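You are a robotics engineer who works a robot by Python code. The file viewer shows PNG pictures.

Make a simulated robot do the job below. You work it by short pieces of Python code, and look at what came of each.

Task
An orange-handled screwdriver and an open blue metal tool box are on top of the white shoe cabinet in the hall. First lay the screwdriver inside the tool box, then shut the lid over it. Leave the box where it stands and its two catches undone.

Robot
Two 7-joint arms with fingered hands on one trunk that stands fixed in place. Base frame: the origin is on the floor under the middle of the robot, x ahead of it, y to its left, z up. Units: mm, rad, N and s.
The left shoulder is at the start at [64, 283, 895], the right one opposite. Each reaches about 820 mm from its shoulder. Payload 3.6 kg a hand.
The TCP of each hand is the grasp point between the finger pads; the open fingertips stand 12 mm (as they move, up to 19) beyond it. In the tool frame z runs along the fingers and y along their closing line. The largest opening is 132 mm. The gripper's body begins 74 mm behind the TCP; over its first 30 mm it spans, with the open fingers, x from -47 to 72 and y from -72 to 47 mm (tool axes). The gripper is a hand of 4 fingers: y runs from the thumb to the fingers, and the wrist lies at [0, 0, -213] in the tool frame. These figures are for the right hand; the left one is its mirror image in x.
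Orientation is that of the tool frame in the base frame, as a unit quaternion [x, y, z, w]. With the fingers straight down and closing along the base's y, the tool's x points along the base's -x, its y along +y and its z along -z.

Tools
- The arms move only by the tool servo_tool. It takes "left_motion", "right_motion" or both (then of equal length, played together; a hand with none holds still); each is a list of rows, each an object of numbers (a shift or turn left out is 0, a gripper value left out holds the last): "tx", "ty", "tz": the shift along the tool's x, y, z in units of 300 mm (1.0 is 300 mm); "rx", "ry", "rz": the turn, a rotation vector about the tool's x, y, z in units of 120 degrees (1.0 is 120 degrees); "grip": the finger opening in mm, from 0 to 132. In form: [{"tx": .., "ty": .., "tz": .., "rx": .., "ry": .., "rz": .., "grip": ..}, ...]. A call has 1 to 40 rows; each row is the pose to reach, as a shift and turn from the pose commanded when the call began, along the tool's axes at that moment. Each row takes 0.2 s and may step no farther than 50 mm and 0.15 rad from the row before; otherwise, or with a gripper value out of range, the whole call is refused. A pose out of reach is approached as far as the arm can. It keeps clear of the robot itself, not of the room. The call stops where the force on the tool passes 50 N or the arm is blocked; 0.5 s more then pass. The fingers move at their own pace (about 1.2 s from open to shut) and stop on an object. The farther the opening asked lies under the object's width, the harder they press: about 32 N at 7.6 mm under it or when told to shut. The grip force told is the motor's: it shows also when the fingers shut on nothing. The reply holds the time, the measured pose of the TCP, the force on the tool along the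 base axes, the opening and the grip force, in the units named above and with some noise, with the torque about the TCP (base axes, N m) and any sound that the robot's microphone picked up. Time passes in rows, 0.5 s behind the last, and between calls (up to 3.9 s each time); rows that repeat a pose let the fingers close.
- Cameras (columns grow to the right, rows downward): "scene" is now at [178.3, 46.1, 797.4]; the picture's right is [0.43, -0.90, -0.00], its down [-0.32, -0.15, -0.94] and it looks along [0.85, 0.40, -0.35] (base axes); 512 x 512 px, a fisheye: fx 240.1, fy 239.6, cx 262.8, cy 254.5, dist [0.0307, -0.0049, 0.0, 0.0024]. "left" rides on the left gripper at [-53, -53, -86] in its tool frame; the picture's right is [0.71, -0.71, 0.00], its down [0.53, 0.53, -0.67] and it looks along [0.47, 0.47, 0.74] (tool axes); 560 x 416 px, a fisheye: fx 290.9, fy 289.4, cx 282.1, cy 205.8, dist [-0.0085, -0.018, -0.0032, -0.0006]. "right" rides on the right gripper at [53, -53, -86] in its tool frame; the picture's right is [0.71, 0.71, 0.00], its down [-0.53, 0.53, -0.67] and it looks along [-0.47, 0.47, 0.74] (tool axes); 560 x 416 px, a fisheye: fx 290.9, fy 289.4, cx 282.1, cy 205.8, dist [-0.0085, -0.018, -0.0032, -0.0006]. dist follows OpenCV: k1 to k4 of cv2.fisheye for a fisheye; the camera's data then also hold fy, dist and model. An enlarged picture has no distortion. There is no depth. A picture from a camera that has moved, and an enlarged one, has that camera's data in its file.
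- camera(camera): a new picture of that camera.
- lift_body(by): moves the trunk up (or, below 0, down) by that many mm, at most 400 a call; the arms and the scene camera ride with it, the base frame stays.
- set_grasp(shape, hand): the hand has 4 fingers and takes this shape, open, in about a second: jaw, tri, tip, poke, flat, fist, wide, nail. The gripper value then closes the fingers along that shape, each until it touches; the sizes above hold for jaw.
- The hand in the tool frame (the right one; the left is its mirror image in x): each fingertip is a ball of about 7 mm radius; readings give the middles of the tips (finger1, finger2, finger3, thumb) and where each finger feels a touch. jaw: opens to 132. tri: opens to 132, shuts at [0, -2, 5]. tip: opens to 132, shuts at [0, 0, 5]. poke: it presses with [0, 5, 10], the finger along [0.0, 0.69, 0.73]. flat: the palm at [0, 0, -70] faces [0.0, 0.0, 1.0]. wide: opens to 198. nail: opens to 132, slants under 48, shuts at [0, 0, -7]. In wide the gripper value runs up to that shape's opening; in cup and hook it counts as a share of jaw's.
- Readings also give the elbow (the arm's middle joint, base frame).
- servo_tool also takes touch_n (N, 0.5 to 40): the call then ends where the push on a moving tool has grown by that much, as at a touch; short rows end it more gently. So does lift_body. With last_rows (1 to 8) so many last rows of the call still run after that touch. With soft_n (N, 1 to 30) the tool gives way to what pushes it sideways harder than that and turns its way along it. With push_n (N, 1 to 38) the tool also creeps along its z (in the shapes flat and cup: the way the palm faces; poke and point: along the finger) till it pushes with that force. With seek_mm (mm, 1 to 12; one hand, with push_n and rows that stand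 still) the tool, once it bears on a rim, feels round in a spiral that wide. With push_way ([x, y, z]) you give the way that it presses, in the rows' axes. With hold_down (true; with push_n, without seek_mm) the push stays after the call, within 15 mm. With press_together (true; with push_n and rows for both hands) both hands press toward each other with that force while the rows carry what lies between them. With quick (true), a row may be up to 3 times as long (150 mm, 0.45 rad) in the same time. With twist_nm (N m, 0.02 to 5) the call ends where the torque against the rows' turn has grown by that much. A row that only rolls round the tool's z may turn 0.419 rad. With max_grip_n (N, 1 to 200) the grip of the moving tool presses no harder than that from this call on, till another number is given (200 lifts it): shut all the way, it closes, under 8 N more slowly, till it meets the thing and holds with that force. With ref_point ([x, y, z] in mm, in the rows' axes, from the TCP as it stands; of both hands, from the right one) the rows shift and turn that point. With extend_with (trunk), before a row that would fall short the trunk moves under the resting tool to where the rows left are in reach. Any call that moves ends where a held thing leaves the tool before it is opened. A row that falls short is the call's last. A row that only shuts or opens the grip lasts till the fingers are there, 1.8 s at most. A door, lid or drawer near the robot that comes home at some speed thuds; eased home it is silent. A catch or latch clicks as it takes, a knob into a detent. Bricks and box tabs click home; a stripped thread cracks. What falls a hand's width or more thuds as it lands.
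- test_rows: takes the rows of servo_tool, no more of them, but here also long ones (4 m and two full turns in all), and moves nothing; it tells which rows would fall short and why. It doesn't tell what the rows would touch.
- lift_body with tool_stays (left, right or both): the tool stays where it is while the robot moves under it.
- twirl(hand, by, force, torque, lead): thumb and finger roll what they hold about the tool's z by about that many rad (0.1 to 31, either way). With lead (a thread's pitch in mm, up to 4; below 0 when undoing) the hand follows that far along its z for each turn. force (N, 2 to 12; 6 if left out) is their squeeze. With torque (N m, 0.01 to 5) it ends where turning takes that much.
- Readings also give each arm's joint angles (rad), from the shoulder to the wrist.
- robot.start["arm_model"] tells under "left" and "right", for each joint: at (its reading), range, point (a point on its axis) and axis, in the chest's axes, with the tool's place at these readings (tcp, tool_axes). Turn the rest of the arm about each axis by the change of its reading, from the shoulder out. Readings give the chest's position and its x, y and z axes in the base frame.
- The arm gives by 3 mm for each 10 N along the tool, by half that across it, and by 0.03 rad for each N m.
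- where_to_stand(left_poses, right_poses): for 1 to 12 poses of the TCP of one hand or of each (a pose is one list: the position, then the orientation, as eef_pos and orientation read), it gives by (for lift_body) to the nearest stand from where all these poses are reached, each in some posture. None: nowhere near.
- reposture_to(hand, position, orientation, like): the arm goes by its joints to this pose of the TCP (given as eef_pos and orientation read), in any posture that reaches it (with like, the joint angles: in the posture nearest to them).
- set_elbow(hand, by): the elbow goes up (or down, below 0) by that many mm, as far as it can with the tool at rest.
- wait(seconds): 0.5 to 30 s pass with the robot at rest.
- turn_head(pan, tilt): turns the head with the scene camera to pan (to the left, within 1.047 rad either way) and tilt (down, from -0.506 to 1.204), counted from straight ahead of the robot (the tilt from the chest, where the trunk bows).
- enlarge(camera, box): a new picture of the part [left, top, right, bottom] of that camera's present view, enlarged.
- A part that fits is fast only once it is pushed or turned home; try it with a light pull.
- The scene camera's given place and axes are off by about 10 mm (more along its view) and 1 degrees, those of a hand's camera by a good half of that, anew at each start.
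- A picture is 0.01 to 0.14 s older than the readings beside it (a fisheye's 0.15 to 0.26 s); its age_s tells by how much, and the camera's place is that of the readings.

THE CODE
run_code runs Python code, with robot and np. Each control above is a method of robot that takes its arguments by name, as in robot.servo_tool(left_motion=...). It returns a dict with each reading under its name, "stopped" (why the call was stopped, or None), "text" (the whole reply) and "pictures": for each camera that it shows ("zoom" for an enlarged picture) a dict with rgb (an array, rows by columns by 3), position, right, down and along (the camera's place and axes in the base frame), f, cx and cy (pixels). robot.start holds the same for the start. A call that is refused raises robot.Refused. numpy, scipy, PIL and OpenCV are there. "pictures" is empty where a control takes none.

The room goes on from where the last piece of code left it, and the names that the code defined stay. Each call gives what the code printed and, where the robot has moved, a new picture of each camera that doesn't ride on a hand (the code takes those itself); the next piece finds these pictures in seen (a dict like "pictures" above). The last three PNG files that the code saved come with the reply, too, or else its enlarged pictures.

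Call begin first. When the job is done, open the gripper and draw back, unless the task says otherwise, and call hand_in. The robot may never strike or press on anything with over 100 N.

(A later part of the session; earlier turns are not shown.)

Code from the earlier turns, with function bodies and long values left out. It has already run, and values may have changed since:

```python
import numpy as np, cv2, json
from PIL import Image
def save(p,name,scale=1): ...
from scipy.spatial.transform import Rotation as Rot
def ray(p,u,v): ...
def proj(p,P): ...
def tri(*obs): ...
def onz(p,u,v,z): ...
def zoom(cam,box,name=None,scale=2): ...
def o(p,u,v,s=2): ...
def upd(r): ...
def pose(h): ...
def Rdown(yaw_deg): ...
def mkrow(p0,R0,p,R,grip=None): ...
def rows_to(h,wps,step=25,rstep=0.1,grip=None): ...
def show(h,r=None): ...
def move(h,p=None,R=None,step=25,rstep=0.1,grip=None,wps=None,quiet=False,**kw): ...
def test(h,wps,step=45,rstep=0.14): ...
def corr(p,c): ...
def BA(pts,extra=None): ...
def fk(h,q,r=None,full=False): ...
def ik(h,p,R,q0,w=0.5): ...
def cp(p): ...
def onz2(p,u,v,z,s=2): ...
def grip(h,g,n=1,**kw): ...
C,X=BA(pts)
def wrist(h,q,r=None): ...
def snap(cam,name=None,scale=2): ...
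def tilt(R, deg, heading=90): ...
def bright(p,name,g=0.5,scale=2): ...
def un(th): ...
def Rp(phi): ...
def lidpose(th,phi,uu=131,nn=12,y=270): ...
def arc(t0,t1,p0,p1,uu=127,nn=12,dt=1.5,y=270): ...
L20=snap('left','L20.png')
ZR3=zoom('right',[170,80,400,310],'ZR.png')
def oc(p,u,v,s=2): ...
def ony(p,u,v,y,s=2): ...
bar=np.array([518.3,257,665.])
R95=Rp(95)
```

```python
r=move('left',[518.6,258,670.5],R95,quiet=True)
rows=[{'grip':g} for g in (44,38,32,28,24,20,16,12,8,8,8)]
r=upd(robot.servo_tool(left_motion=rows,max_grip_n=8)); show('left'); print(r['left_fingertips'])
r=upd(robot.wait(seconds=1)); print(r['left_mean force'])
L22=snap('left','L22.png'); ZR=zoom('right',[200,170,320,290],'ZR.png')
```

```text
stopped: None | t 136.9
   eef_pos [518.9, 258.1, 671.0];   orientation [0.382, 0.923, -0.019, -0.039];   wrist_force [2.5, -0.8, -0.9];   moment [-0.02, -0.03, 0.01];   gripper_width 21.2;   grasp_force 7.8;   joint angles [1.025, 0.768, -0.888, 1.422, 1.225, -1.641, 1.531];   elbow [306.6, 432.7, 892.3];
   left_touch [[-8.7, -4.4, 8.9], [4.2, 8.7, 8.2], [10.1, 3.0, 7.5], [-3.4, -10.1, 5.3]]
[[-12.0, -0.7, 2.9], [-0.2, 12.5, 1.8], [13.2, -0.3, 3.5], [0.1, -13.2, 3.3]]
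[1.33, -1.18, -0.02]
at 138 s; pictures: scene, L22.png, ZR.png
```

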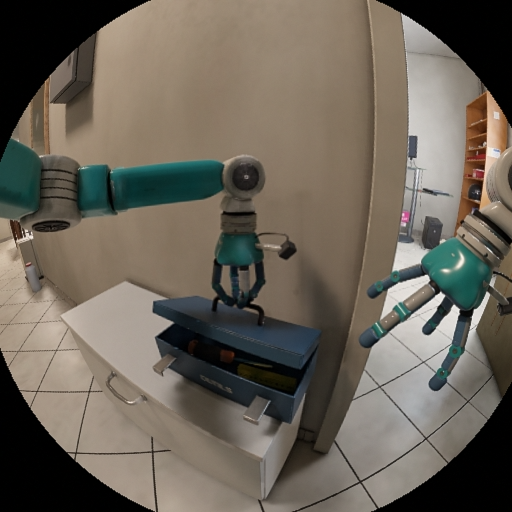

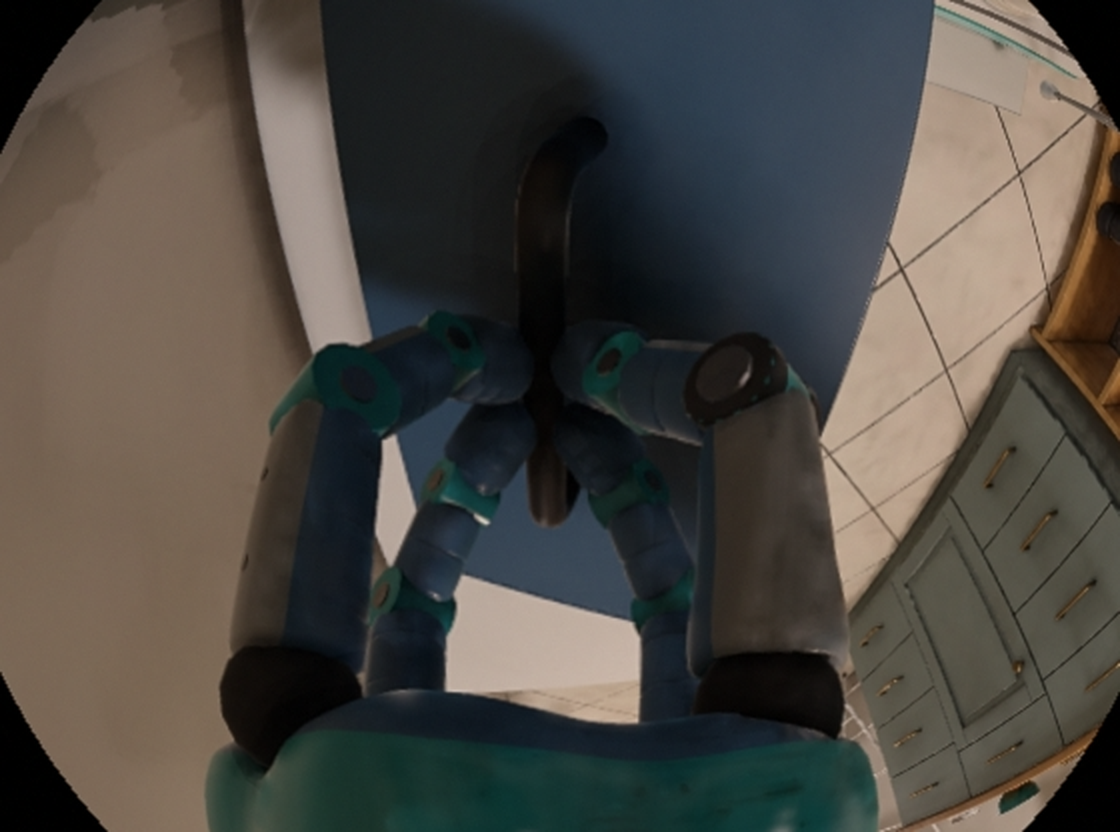

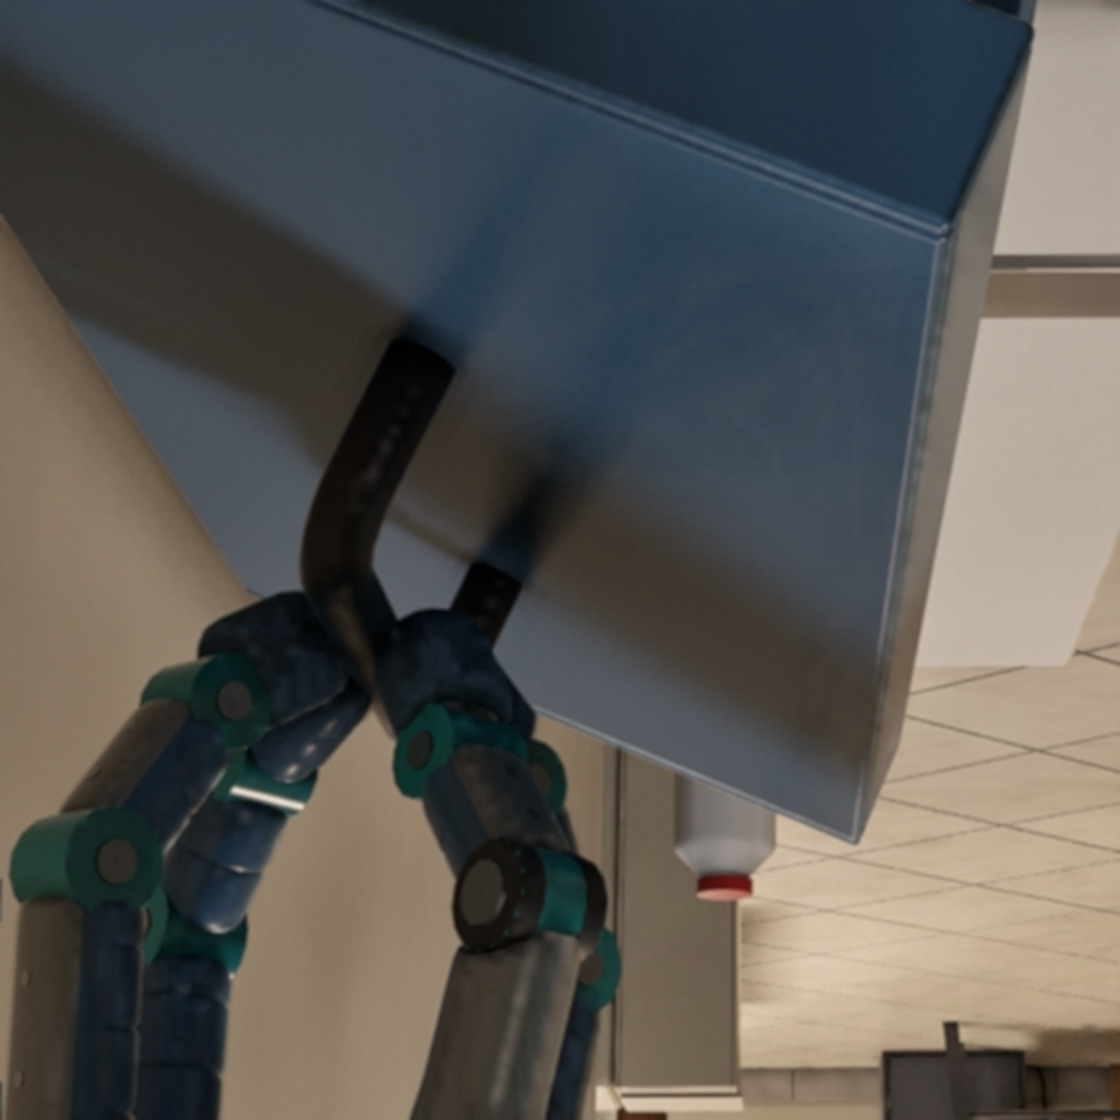

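```python
r=grip('left',36,2)
r=move('left',[518.5,258,663.5],R95,step=4,quiet=True)
rows=[{'grip':g} for g in (32,28,24,20,16,12,12,12)]
r=upd(robot.servo_tool(left_motion=rows,max_grip_n=8)); show('left'); print(r['left_fingertips'])
r=upd(robot.wait(seconds=1)); print(r['left_mean force'])
ZR=zoom('right',[200,170,320,290],'ZR.png')
```

```text
stopped: None | t 143.1
   eef_pos [518.3, 257.9, 664.4];   orientation [0.386, 0.922, -0.014, -0.037];   wrist_force [-0.6, 1.4, -0.2];   moment [-0.01, 0.01, -0.02];   gripper_width 24.1;   grasp_force 7.7;   joint angles [1.019, 0.761, -0.897, 1.422, 1.21, -1.628, 1.525];   elbow [302.8, 433.5, 890.8];
   left_touch [[-9.9, -2.8, 2.6], [3.2, 8.8, 1.7], [11.0, 3.2, 2.7], [-4.0, -12.3, 2.8]]
[[-12.8, -0.3, 2.8], [0.6, 12.9, 2.6], [15.5, -0.6, 2.8], [-0.1, -15.3, 3.4]]
[-0.29, 0.85, 0.27]
at 144 s; pictures: scene, ZR.png
```

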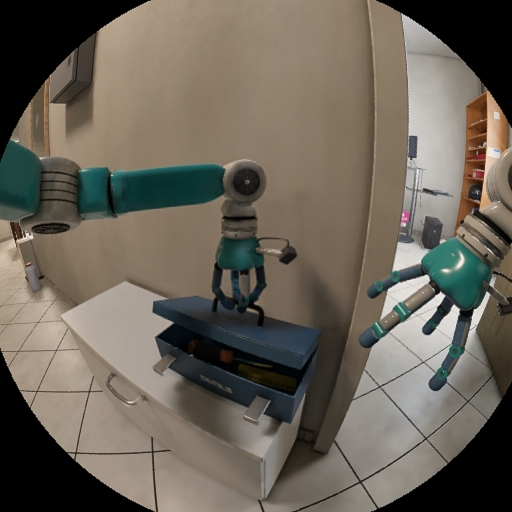

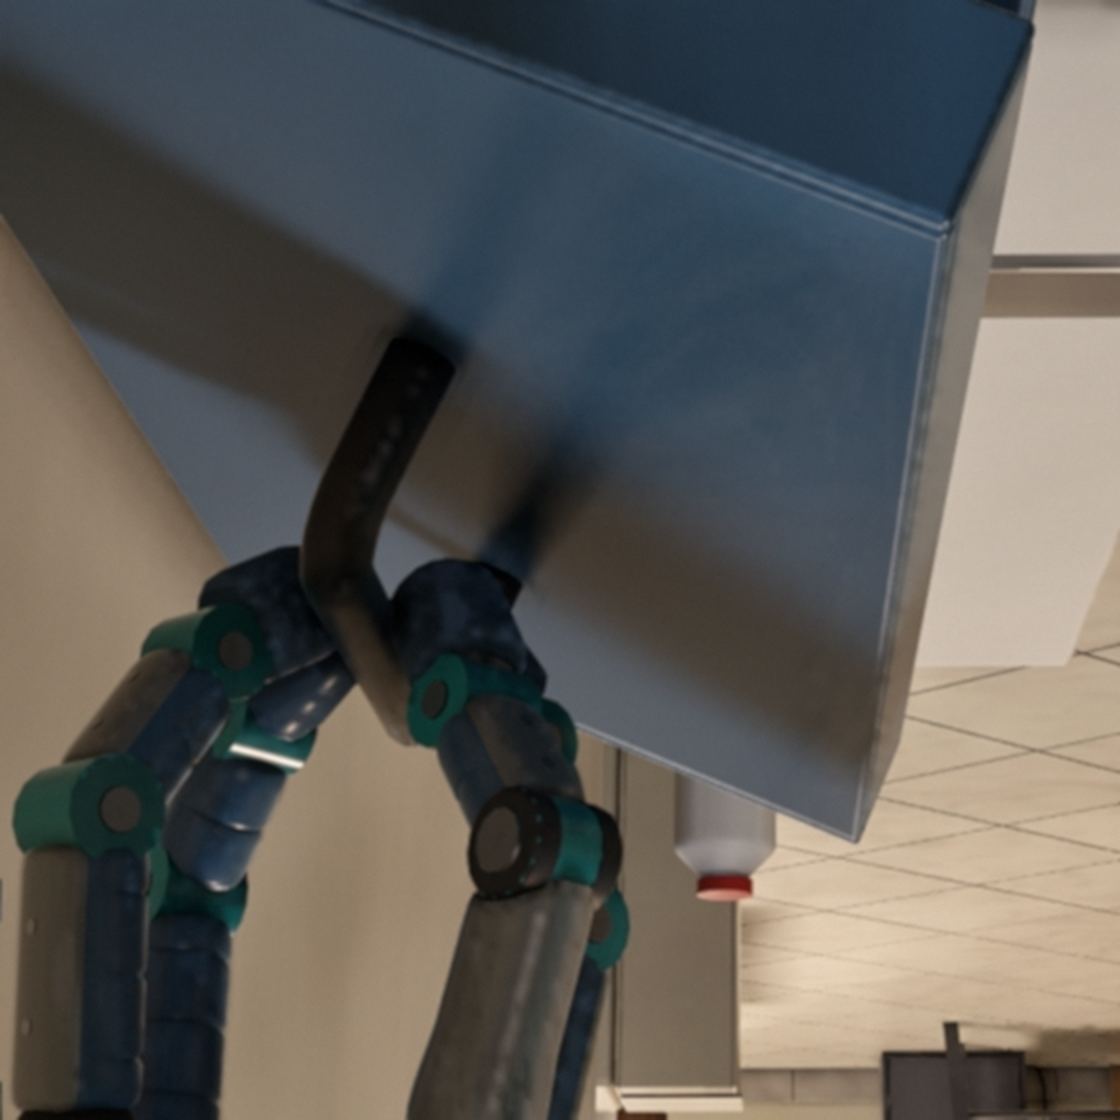

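```python
Hh=np.array([561.3,0,583.5])
def about_hinge(deg,dt=1.0):
    p0,R0_=pose('left'); n=int(np.ceil(deg/dt)); out=[]
    for i in range(1,n+1):
        Q=Rot.from_rotvec([0,-np.radians(deg*i/n),0]); out.append((Hh+Q.apply(p0-Hh),Q*R0_))
    return out
r=move('left',wps=about_hinge(16),touch_n=6); print(r['left_fingertips'])
r=upd(robot.wait(seconds=1)); print(r['left_mean force'])
ZR=zoom('right',[170,80,400,310],'ZR.png'); ZR['cam']='right'
```

```text
stopped: None | t 147.8
   eef_pos [497.9, 257.5, 648.7];   orientation [0.383, 0.918, 0.038, 0.092];   wrist_force [1.4, 1.5, -0.1];   moment [-0.04, -0.02, 0.02];   gripper_width 24.8;   grasp_force 8.0;   joint angles [0.873, 0.888, -0.922, 1.775, 0.969, -1.436, 1.738];   elbow [266.4, 476.5, 877.8];
   left_touch [[-10.3, -3.3, 2.1], [2.9, 9.0, 1.6], [11.0, 2.9, 1.4], [-2.7, -10.9, 2.6]]
[[-12.8, -0.3, 2.8], [-0.6, 13.0, 2.0], [13.9, -0.9, 2.8], [-0.1, -15.3, 3.4]]
[2.03, 1.19, 0.39]
at 149 s; pictures: scene, ZR.png
```

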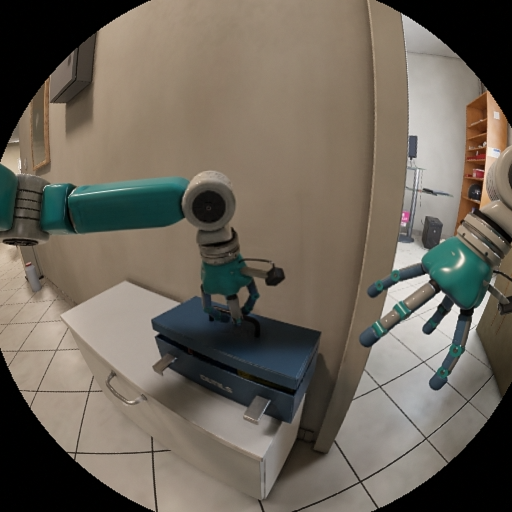

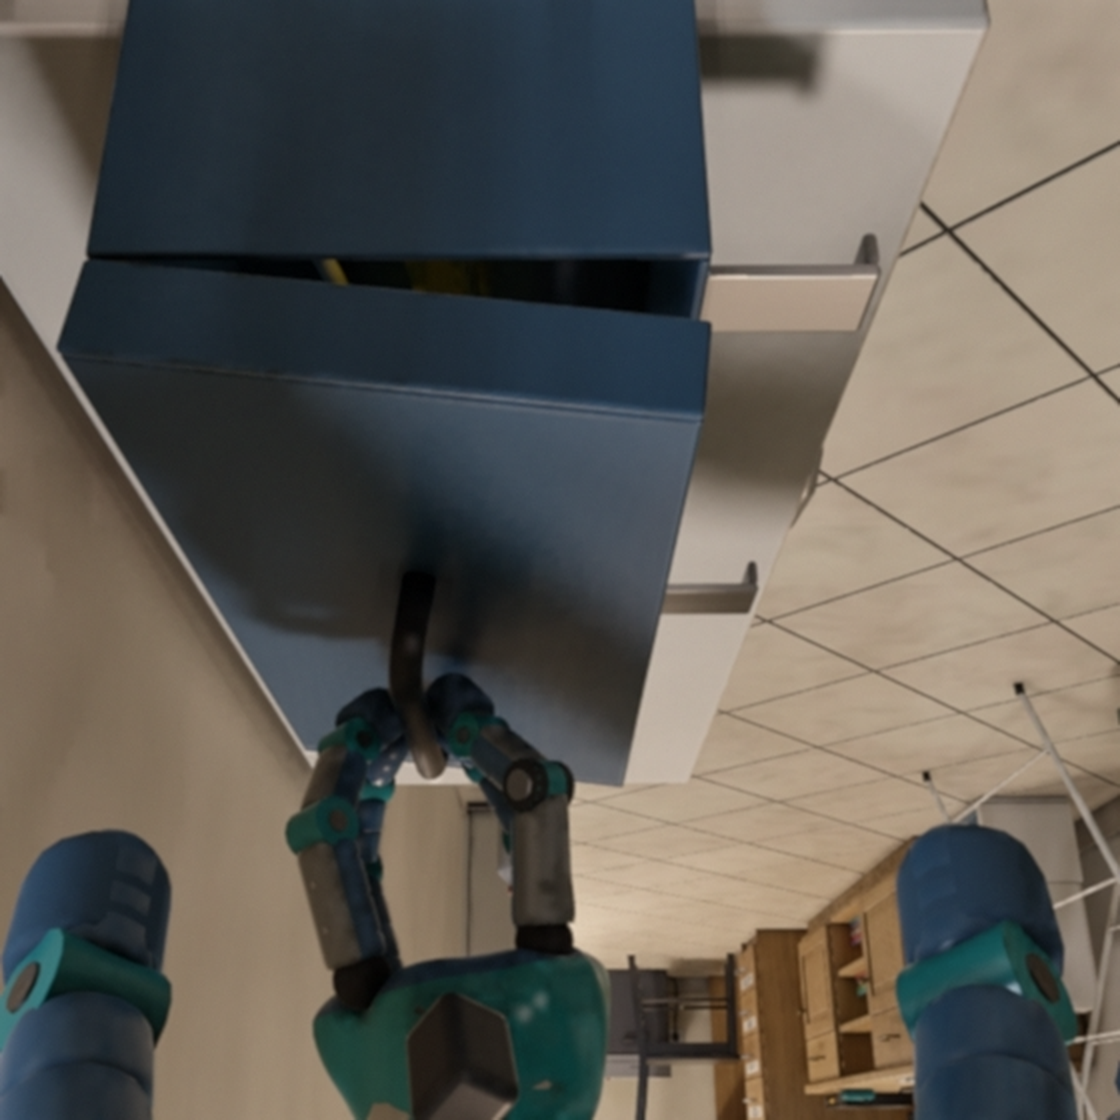

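```python
r=move('left',wps=about_hinge(9.5,0.4),touch_n=4); print(r['left_fingertips']); print(r['text'][:200])
r=upd(robot.wait(seconds=1)); print(r['left_mean force'])
ZR=zoom('right',[170,80,400,310],'ZR.png'); ZR['cam']='right'
```

```text
stopped: stopped in row 23 (left hand): the force on the tool changed by as much as was asked; the commanded pose now lies on the row's line, as far along as the tool got | t 153.9
   eef_pos [491.5, 257.5, 640.1];   orientation [0.379, 0.909, 0.067, 0.159];   wrist_force [2.1, 1.3, -1.1];   moment [-0.01, 0.03, 0.04];   gripper_width 23.8;   grasp_force 8.4;   joint angles [0.787, 0.92, -0.932, 1.899, 0.775, -1.358, 1.836];   elbow [246.5, 485.8, 865.8];
   left_touch [[-8.7, -3.2, 2.8], [2.9, 8.3, 1.8], [10.4, 2.9, 2.3], [-4.4, -11.2, 1.5]]
   heard thud
[[-13.3, 0.1, 2.1], [-0.6, 13.1, 1.6], [13.9, -0.9, 2.8], [0.1, -15.7, 3.1]]
clock: 153.9
left_eef_pos: [491.5, 257.5, 640.1]
left_orientation: [0.379, 0.909, 0.067, 0.159]
left_wrist_force: [2.1, 1.3, -1.1]
left_moment: [-0.01, 0.03, 0.04]
left_gripper_width: 23.8
left_grasp_
[2.07, 0.94, -0.22]
at 155 s; pictures: scene, ZR.png
```

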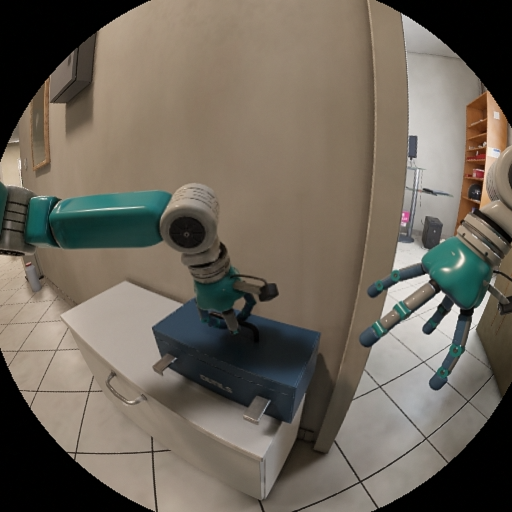

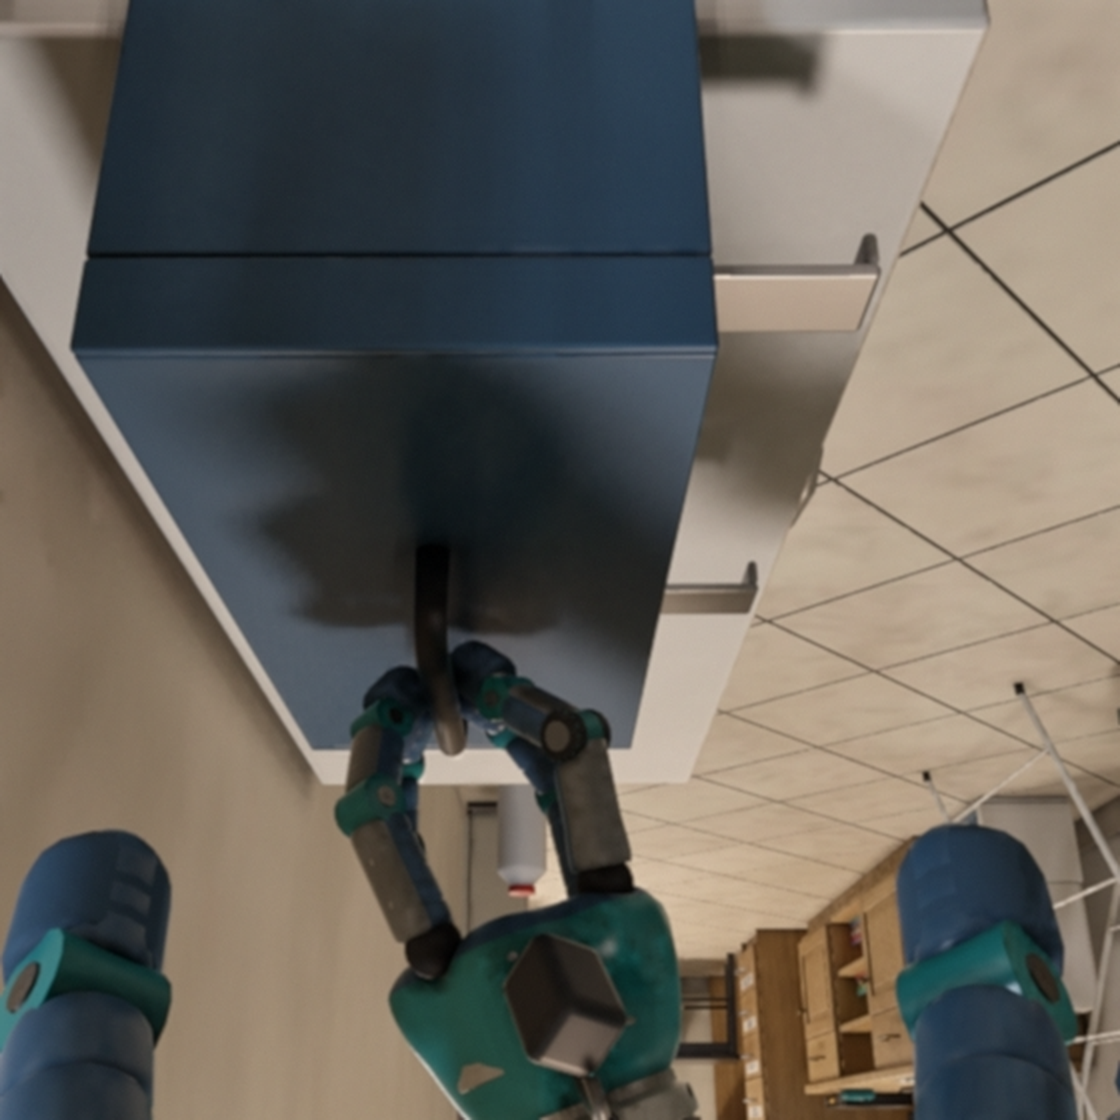

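```python
r=upd(robot.servo_tool(left_motion=[{'grip':g} for g in (22,28,34,42,50,50)])); show('left')
p0,R0_=pose('left')
r=move('left',p0+R0_.apply([0,0,-60]),R0_,step=8,touch_n=3)
r=move('left',wps=[([420,330,760],Rp(80)),([340,430,780],Rdown(20))],step=20,grip=132)
upd(robot.wait(seconds=2))
ZRf=zoom('right',[170,80,400,310],'ZRf.png'); ZRf['cam']='right'
for nm,uv in {'rimFR':(709,256),'rimBR':(88,256)}.items(): print(nm,ony(ZRf,*uv,110.5))
move('right',[370,-110,780],Rdown(110),step=20)
upd(robot.wait(seconds=1))
Zf=zoom('scene',[135,265,335,465],'Zf.png'); Zf['cam']='scene'
Lf=snap('left'); im=cv2.resize(np.ascontiguousarray(Lf['rgb']).astype(np.uint8),None,fx=2,fy=2)
for k in ('botFL','rimFL','rimBL','catchL'):
    u=proj(cp(Lf),X[k])*2+.5; cv2.circle(im,(int(u[0]),int(u[1])),4,(255,0,0),1)
Image.fromarray(im).save('Lf.png')
```

```text
stopped: None | t 157.2
   eef_pos [490.3, 257.8, 640.2];   orientation [0.379, 0.909, 0.066, 0.159];   wrist_force [-0.5, 0.0, 0.5];   moment [0.02, 0.0, 0.01];   gripper_width 49.1;   grasp_force 0.0;   joint angles [0.787, 0.92, -0.932, 1.901, 0.775, -1.358, 1.836];   elbow [246.5, 485.8, 865.8];
stopped: None | t 159.9
   eef_pos [470.8, 257.2, 696.4];   orientation [0.379, 0.909, 0.065, 0.16];   wrist_force [-0.6, -0.2, -0.1];   moment [-0.03, 0.0, 0.0];   gripper_width 49.5;   grasp_force 0.0;   joint angles [0.819, 0.995, -0.859, 2.066, 0.866, -1.485, 1.887];   elbow [244.5, 504.7, 888.3];
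stopped: None | t 163.0
   eef_pos [339.4, 432.2, 780.9];   orientation [0.574, 0.819, 0.005, -0.001];   wrist_force [0.4, -0.3, 0.9];   moment [0.01, -0.02, 0.02];   gripper_width 131.3;   grasp_force 0.0;   joint angles [0.513, 1.766, -0.555, 2.213, 1.628, -1.319, 1.042];   elbow [103.7, 585.5, 1064.8];
rimFR [423.9 110.5 585.5]
rimBR [562.  110.5 584.9]
stopped: None | t 167.1
   eef_pos [371.3, -110.9, 779.0];   orientation [-0.171, 0.985, -0.001, 0.0];   wrist_force [-0.7, -0.7, 1.3];   moment [0.02, 0.01, -0.01];   gripper_width 131.9;   grasp_force 0.0;   joint angles [1.417, 0.773, -1.213, 2.103, 1.477, -1.592, -0.309];   elbow [352.8, -401.2, 992.3];
at 168 s; pictures: scene, ZRf.png, Zf.png, Lf.png
```

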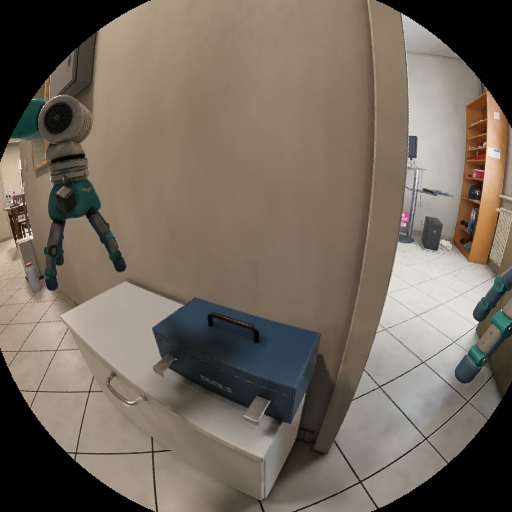

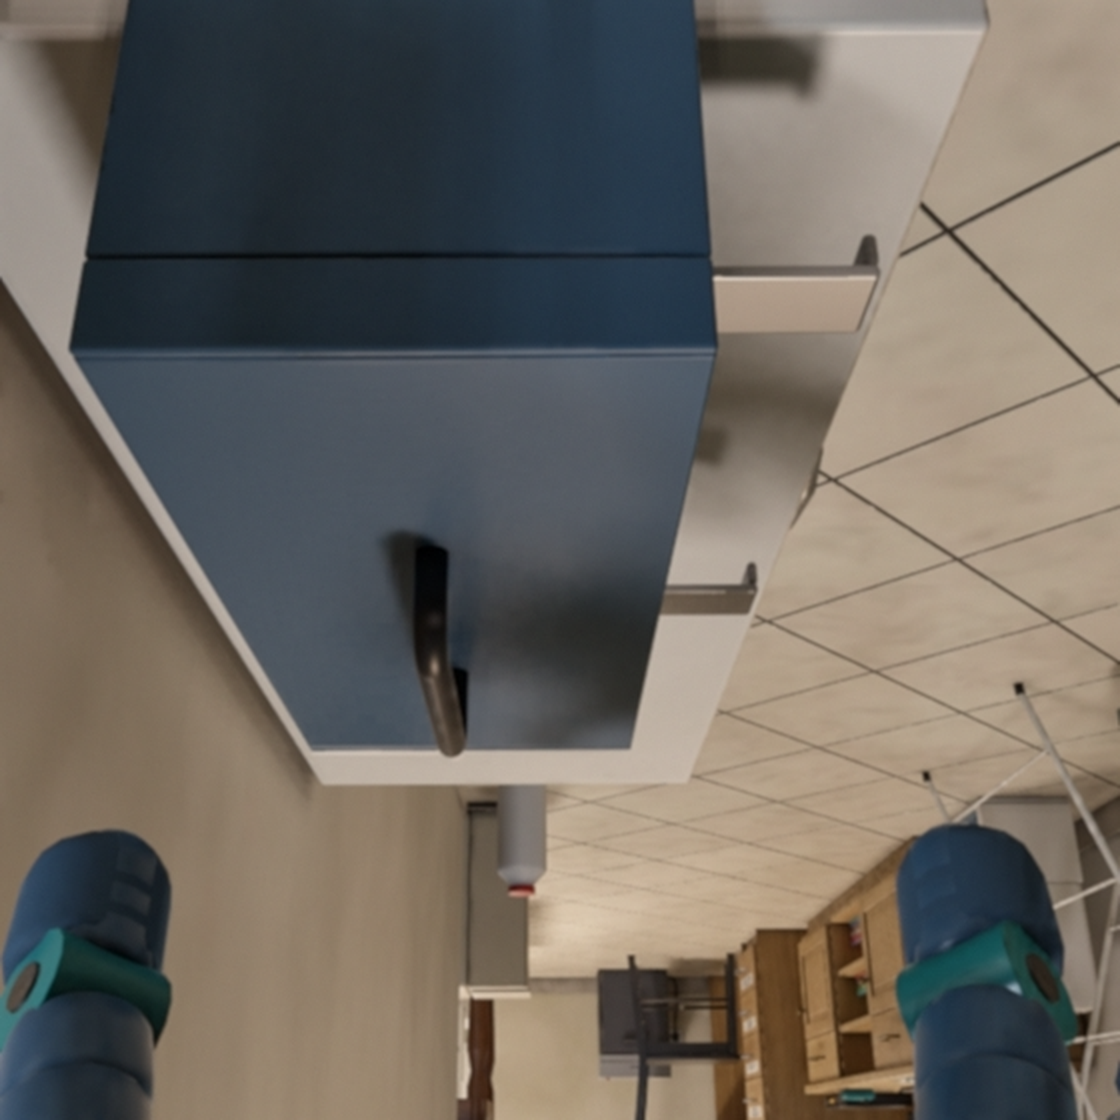

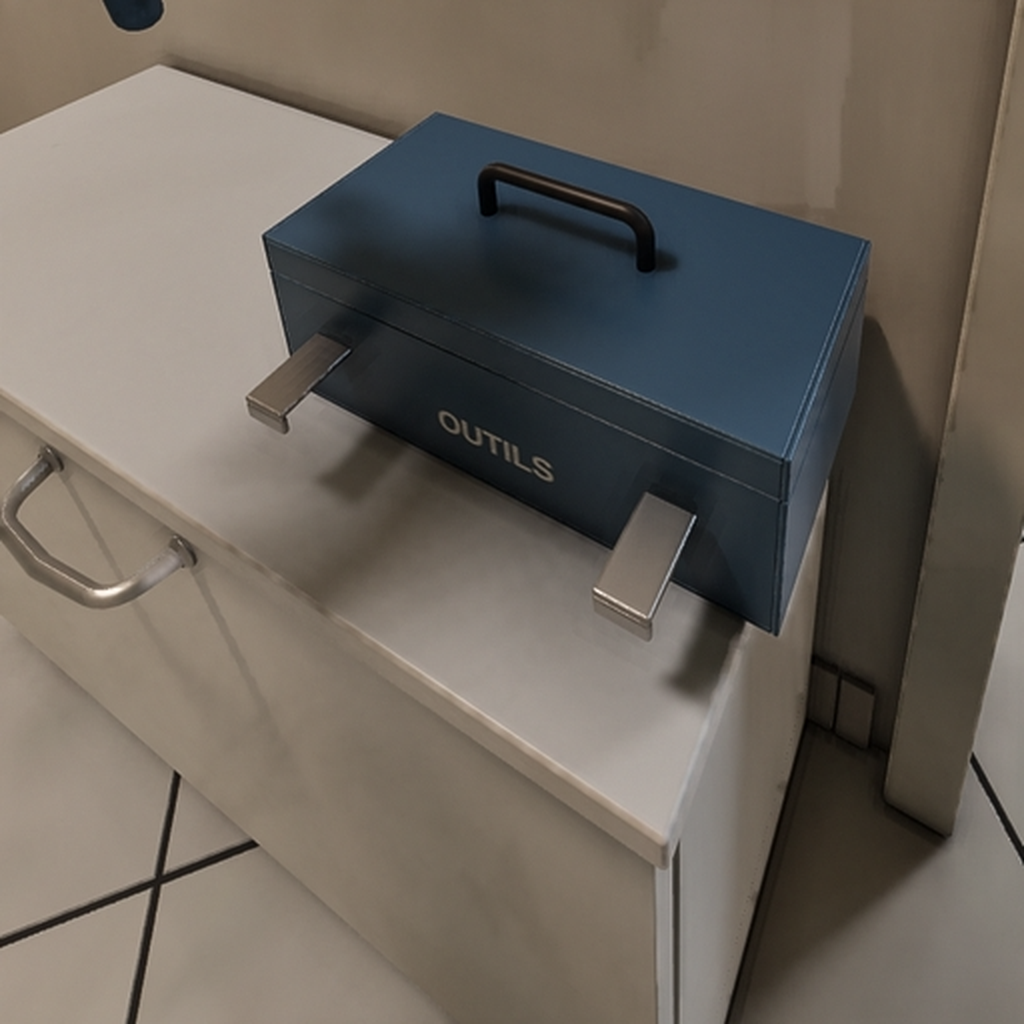

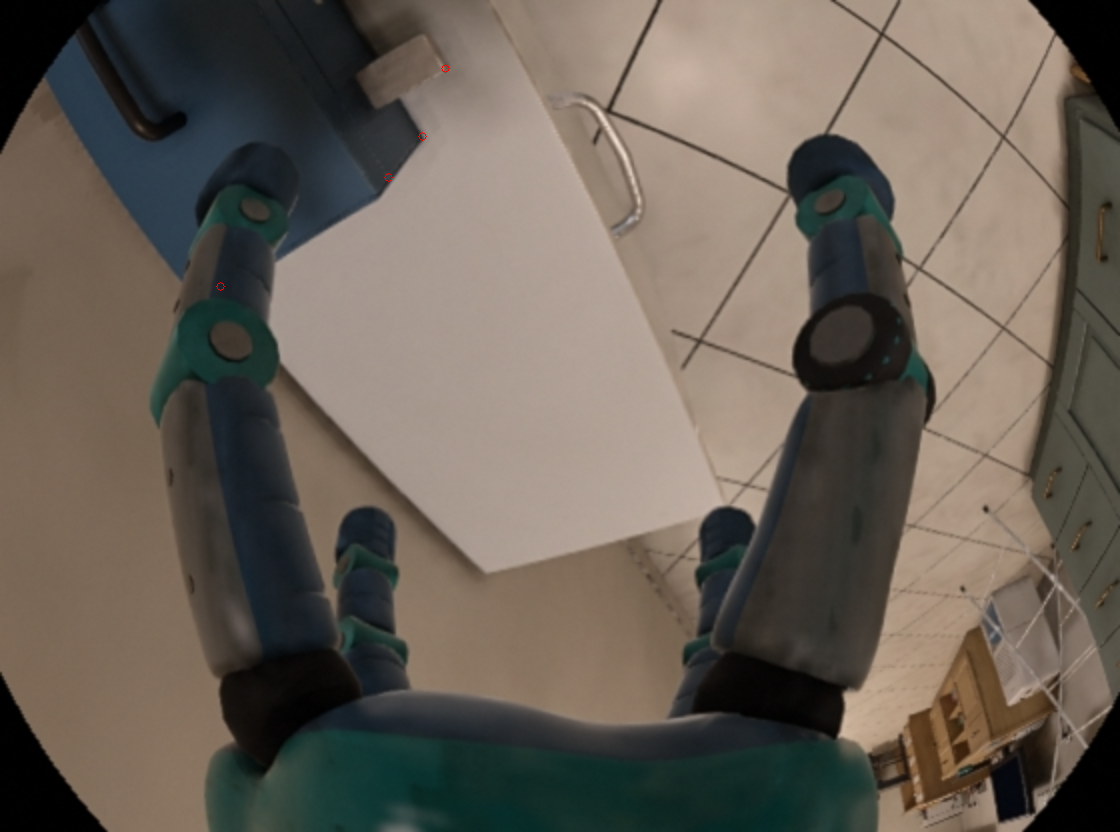

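Request:
hand_in()

```text
Handed in.
```

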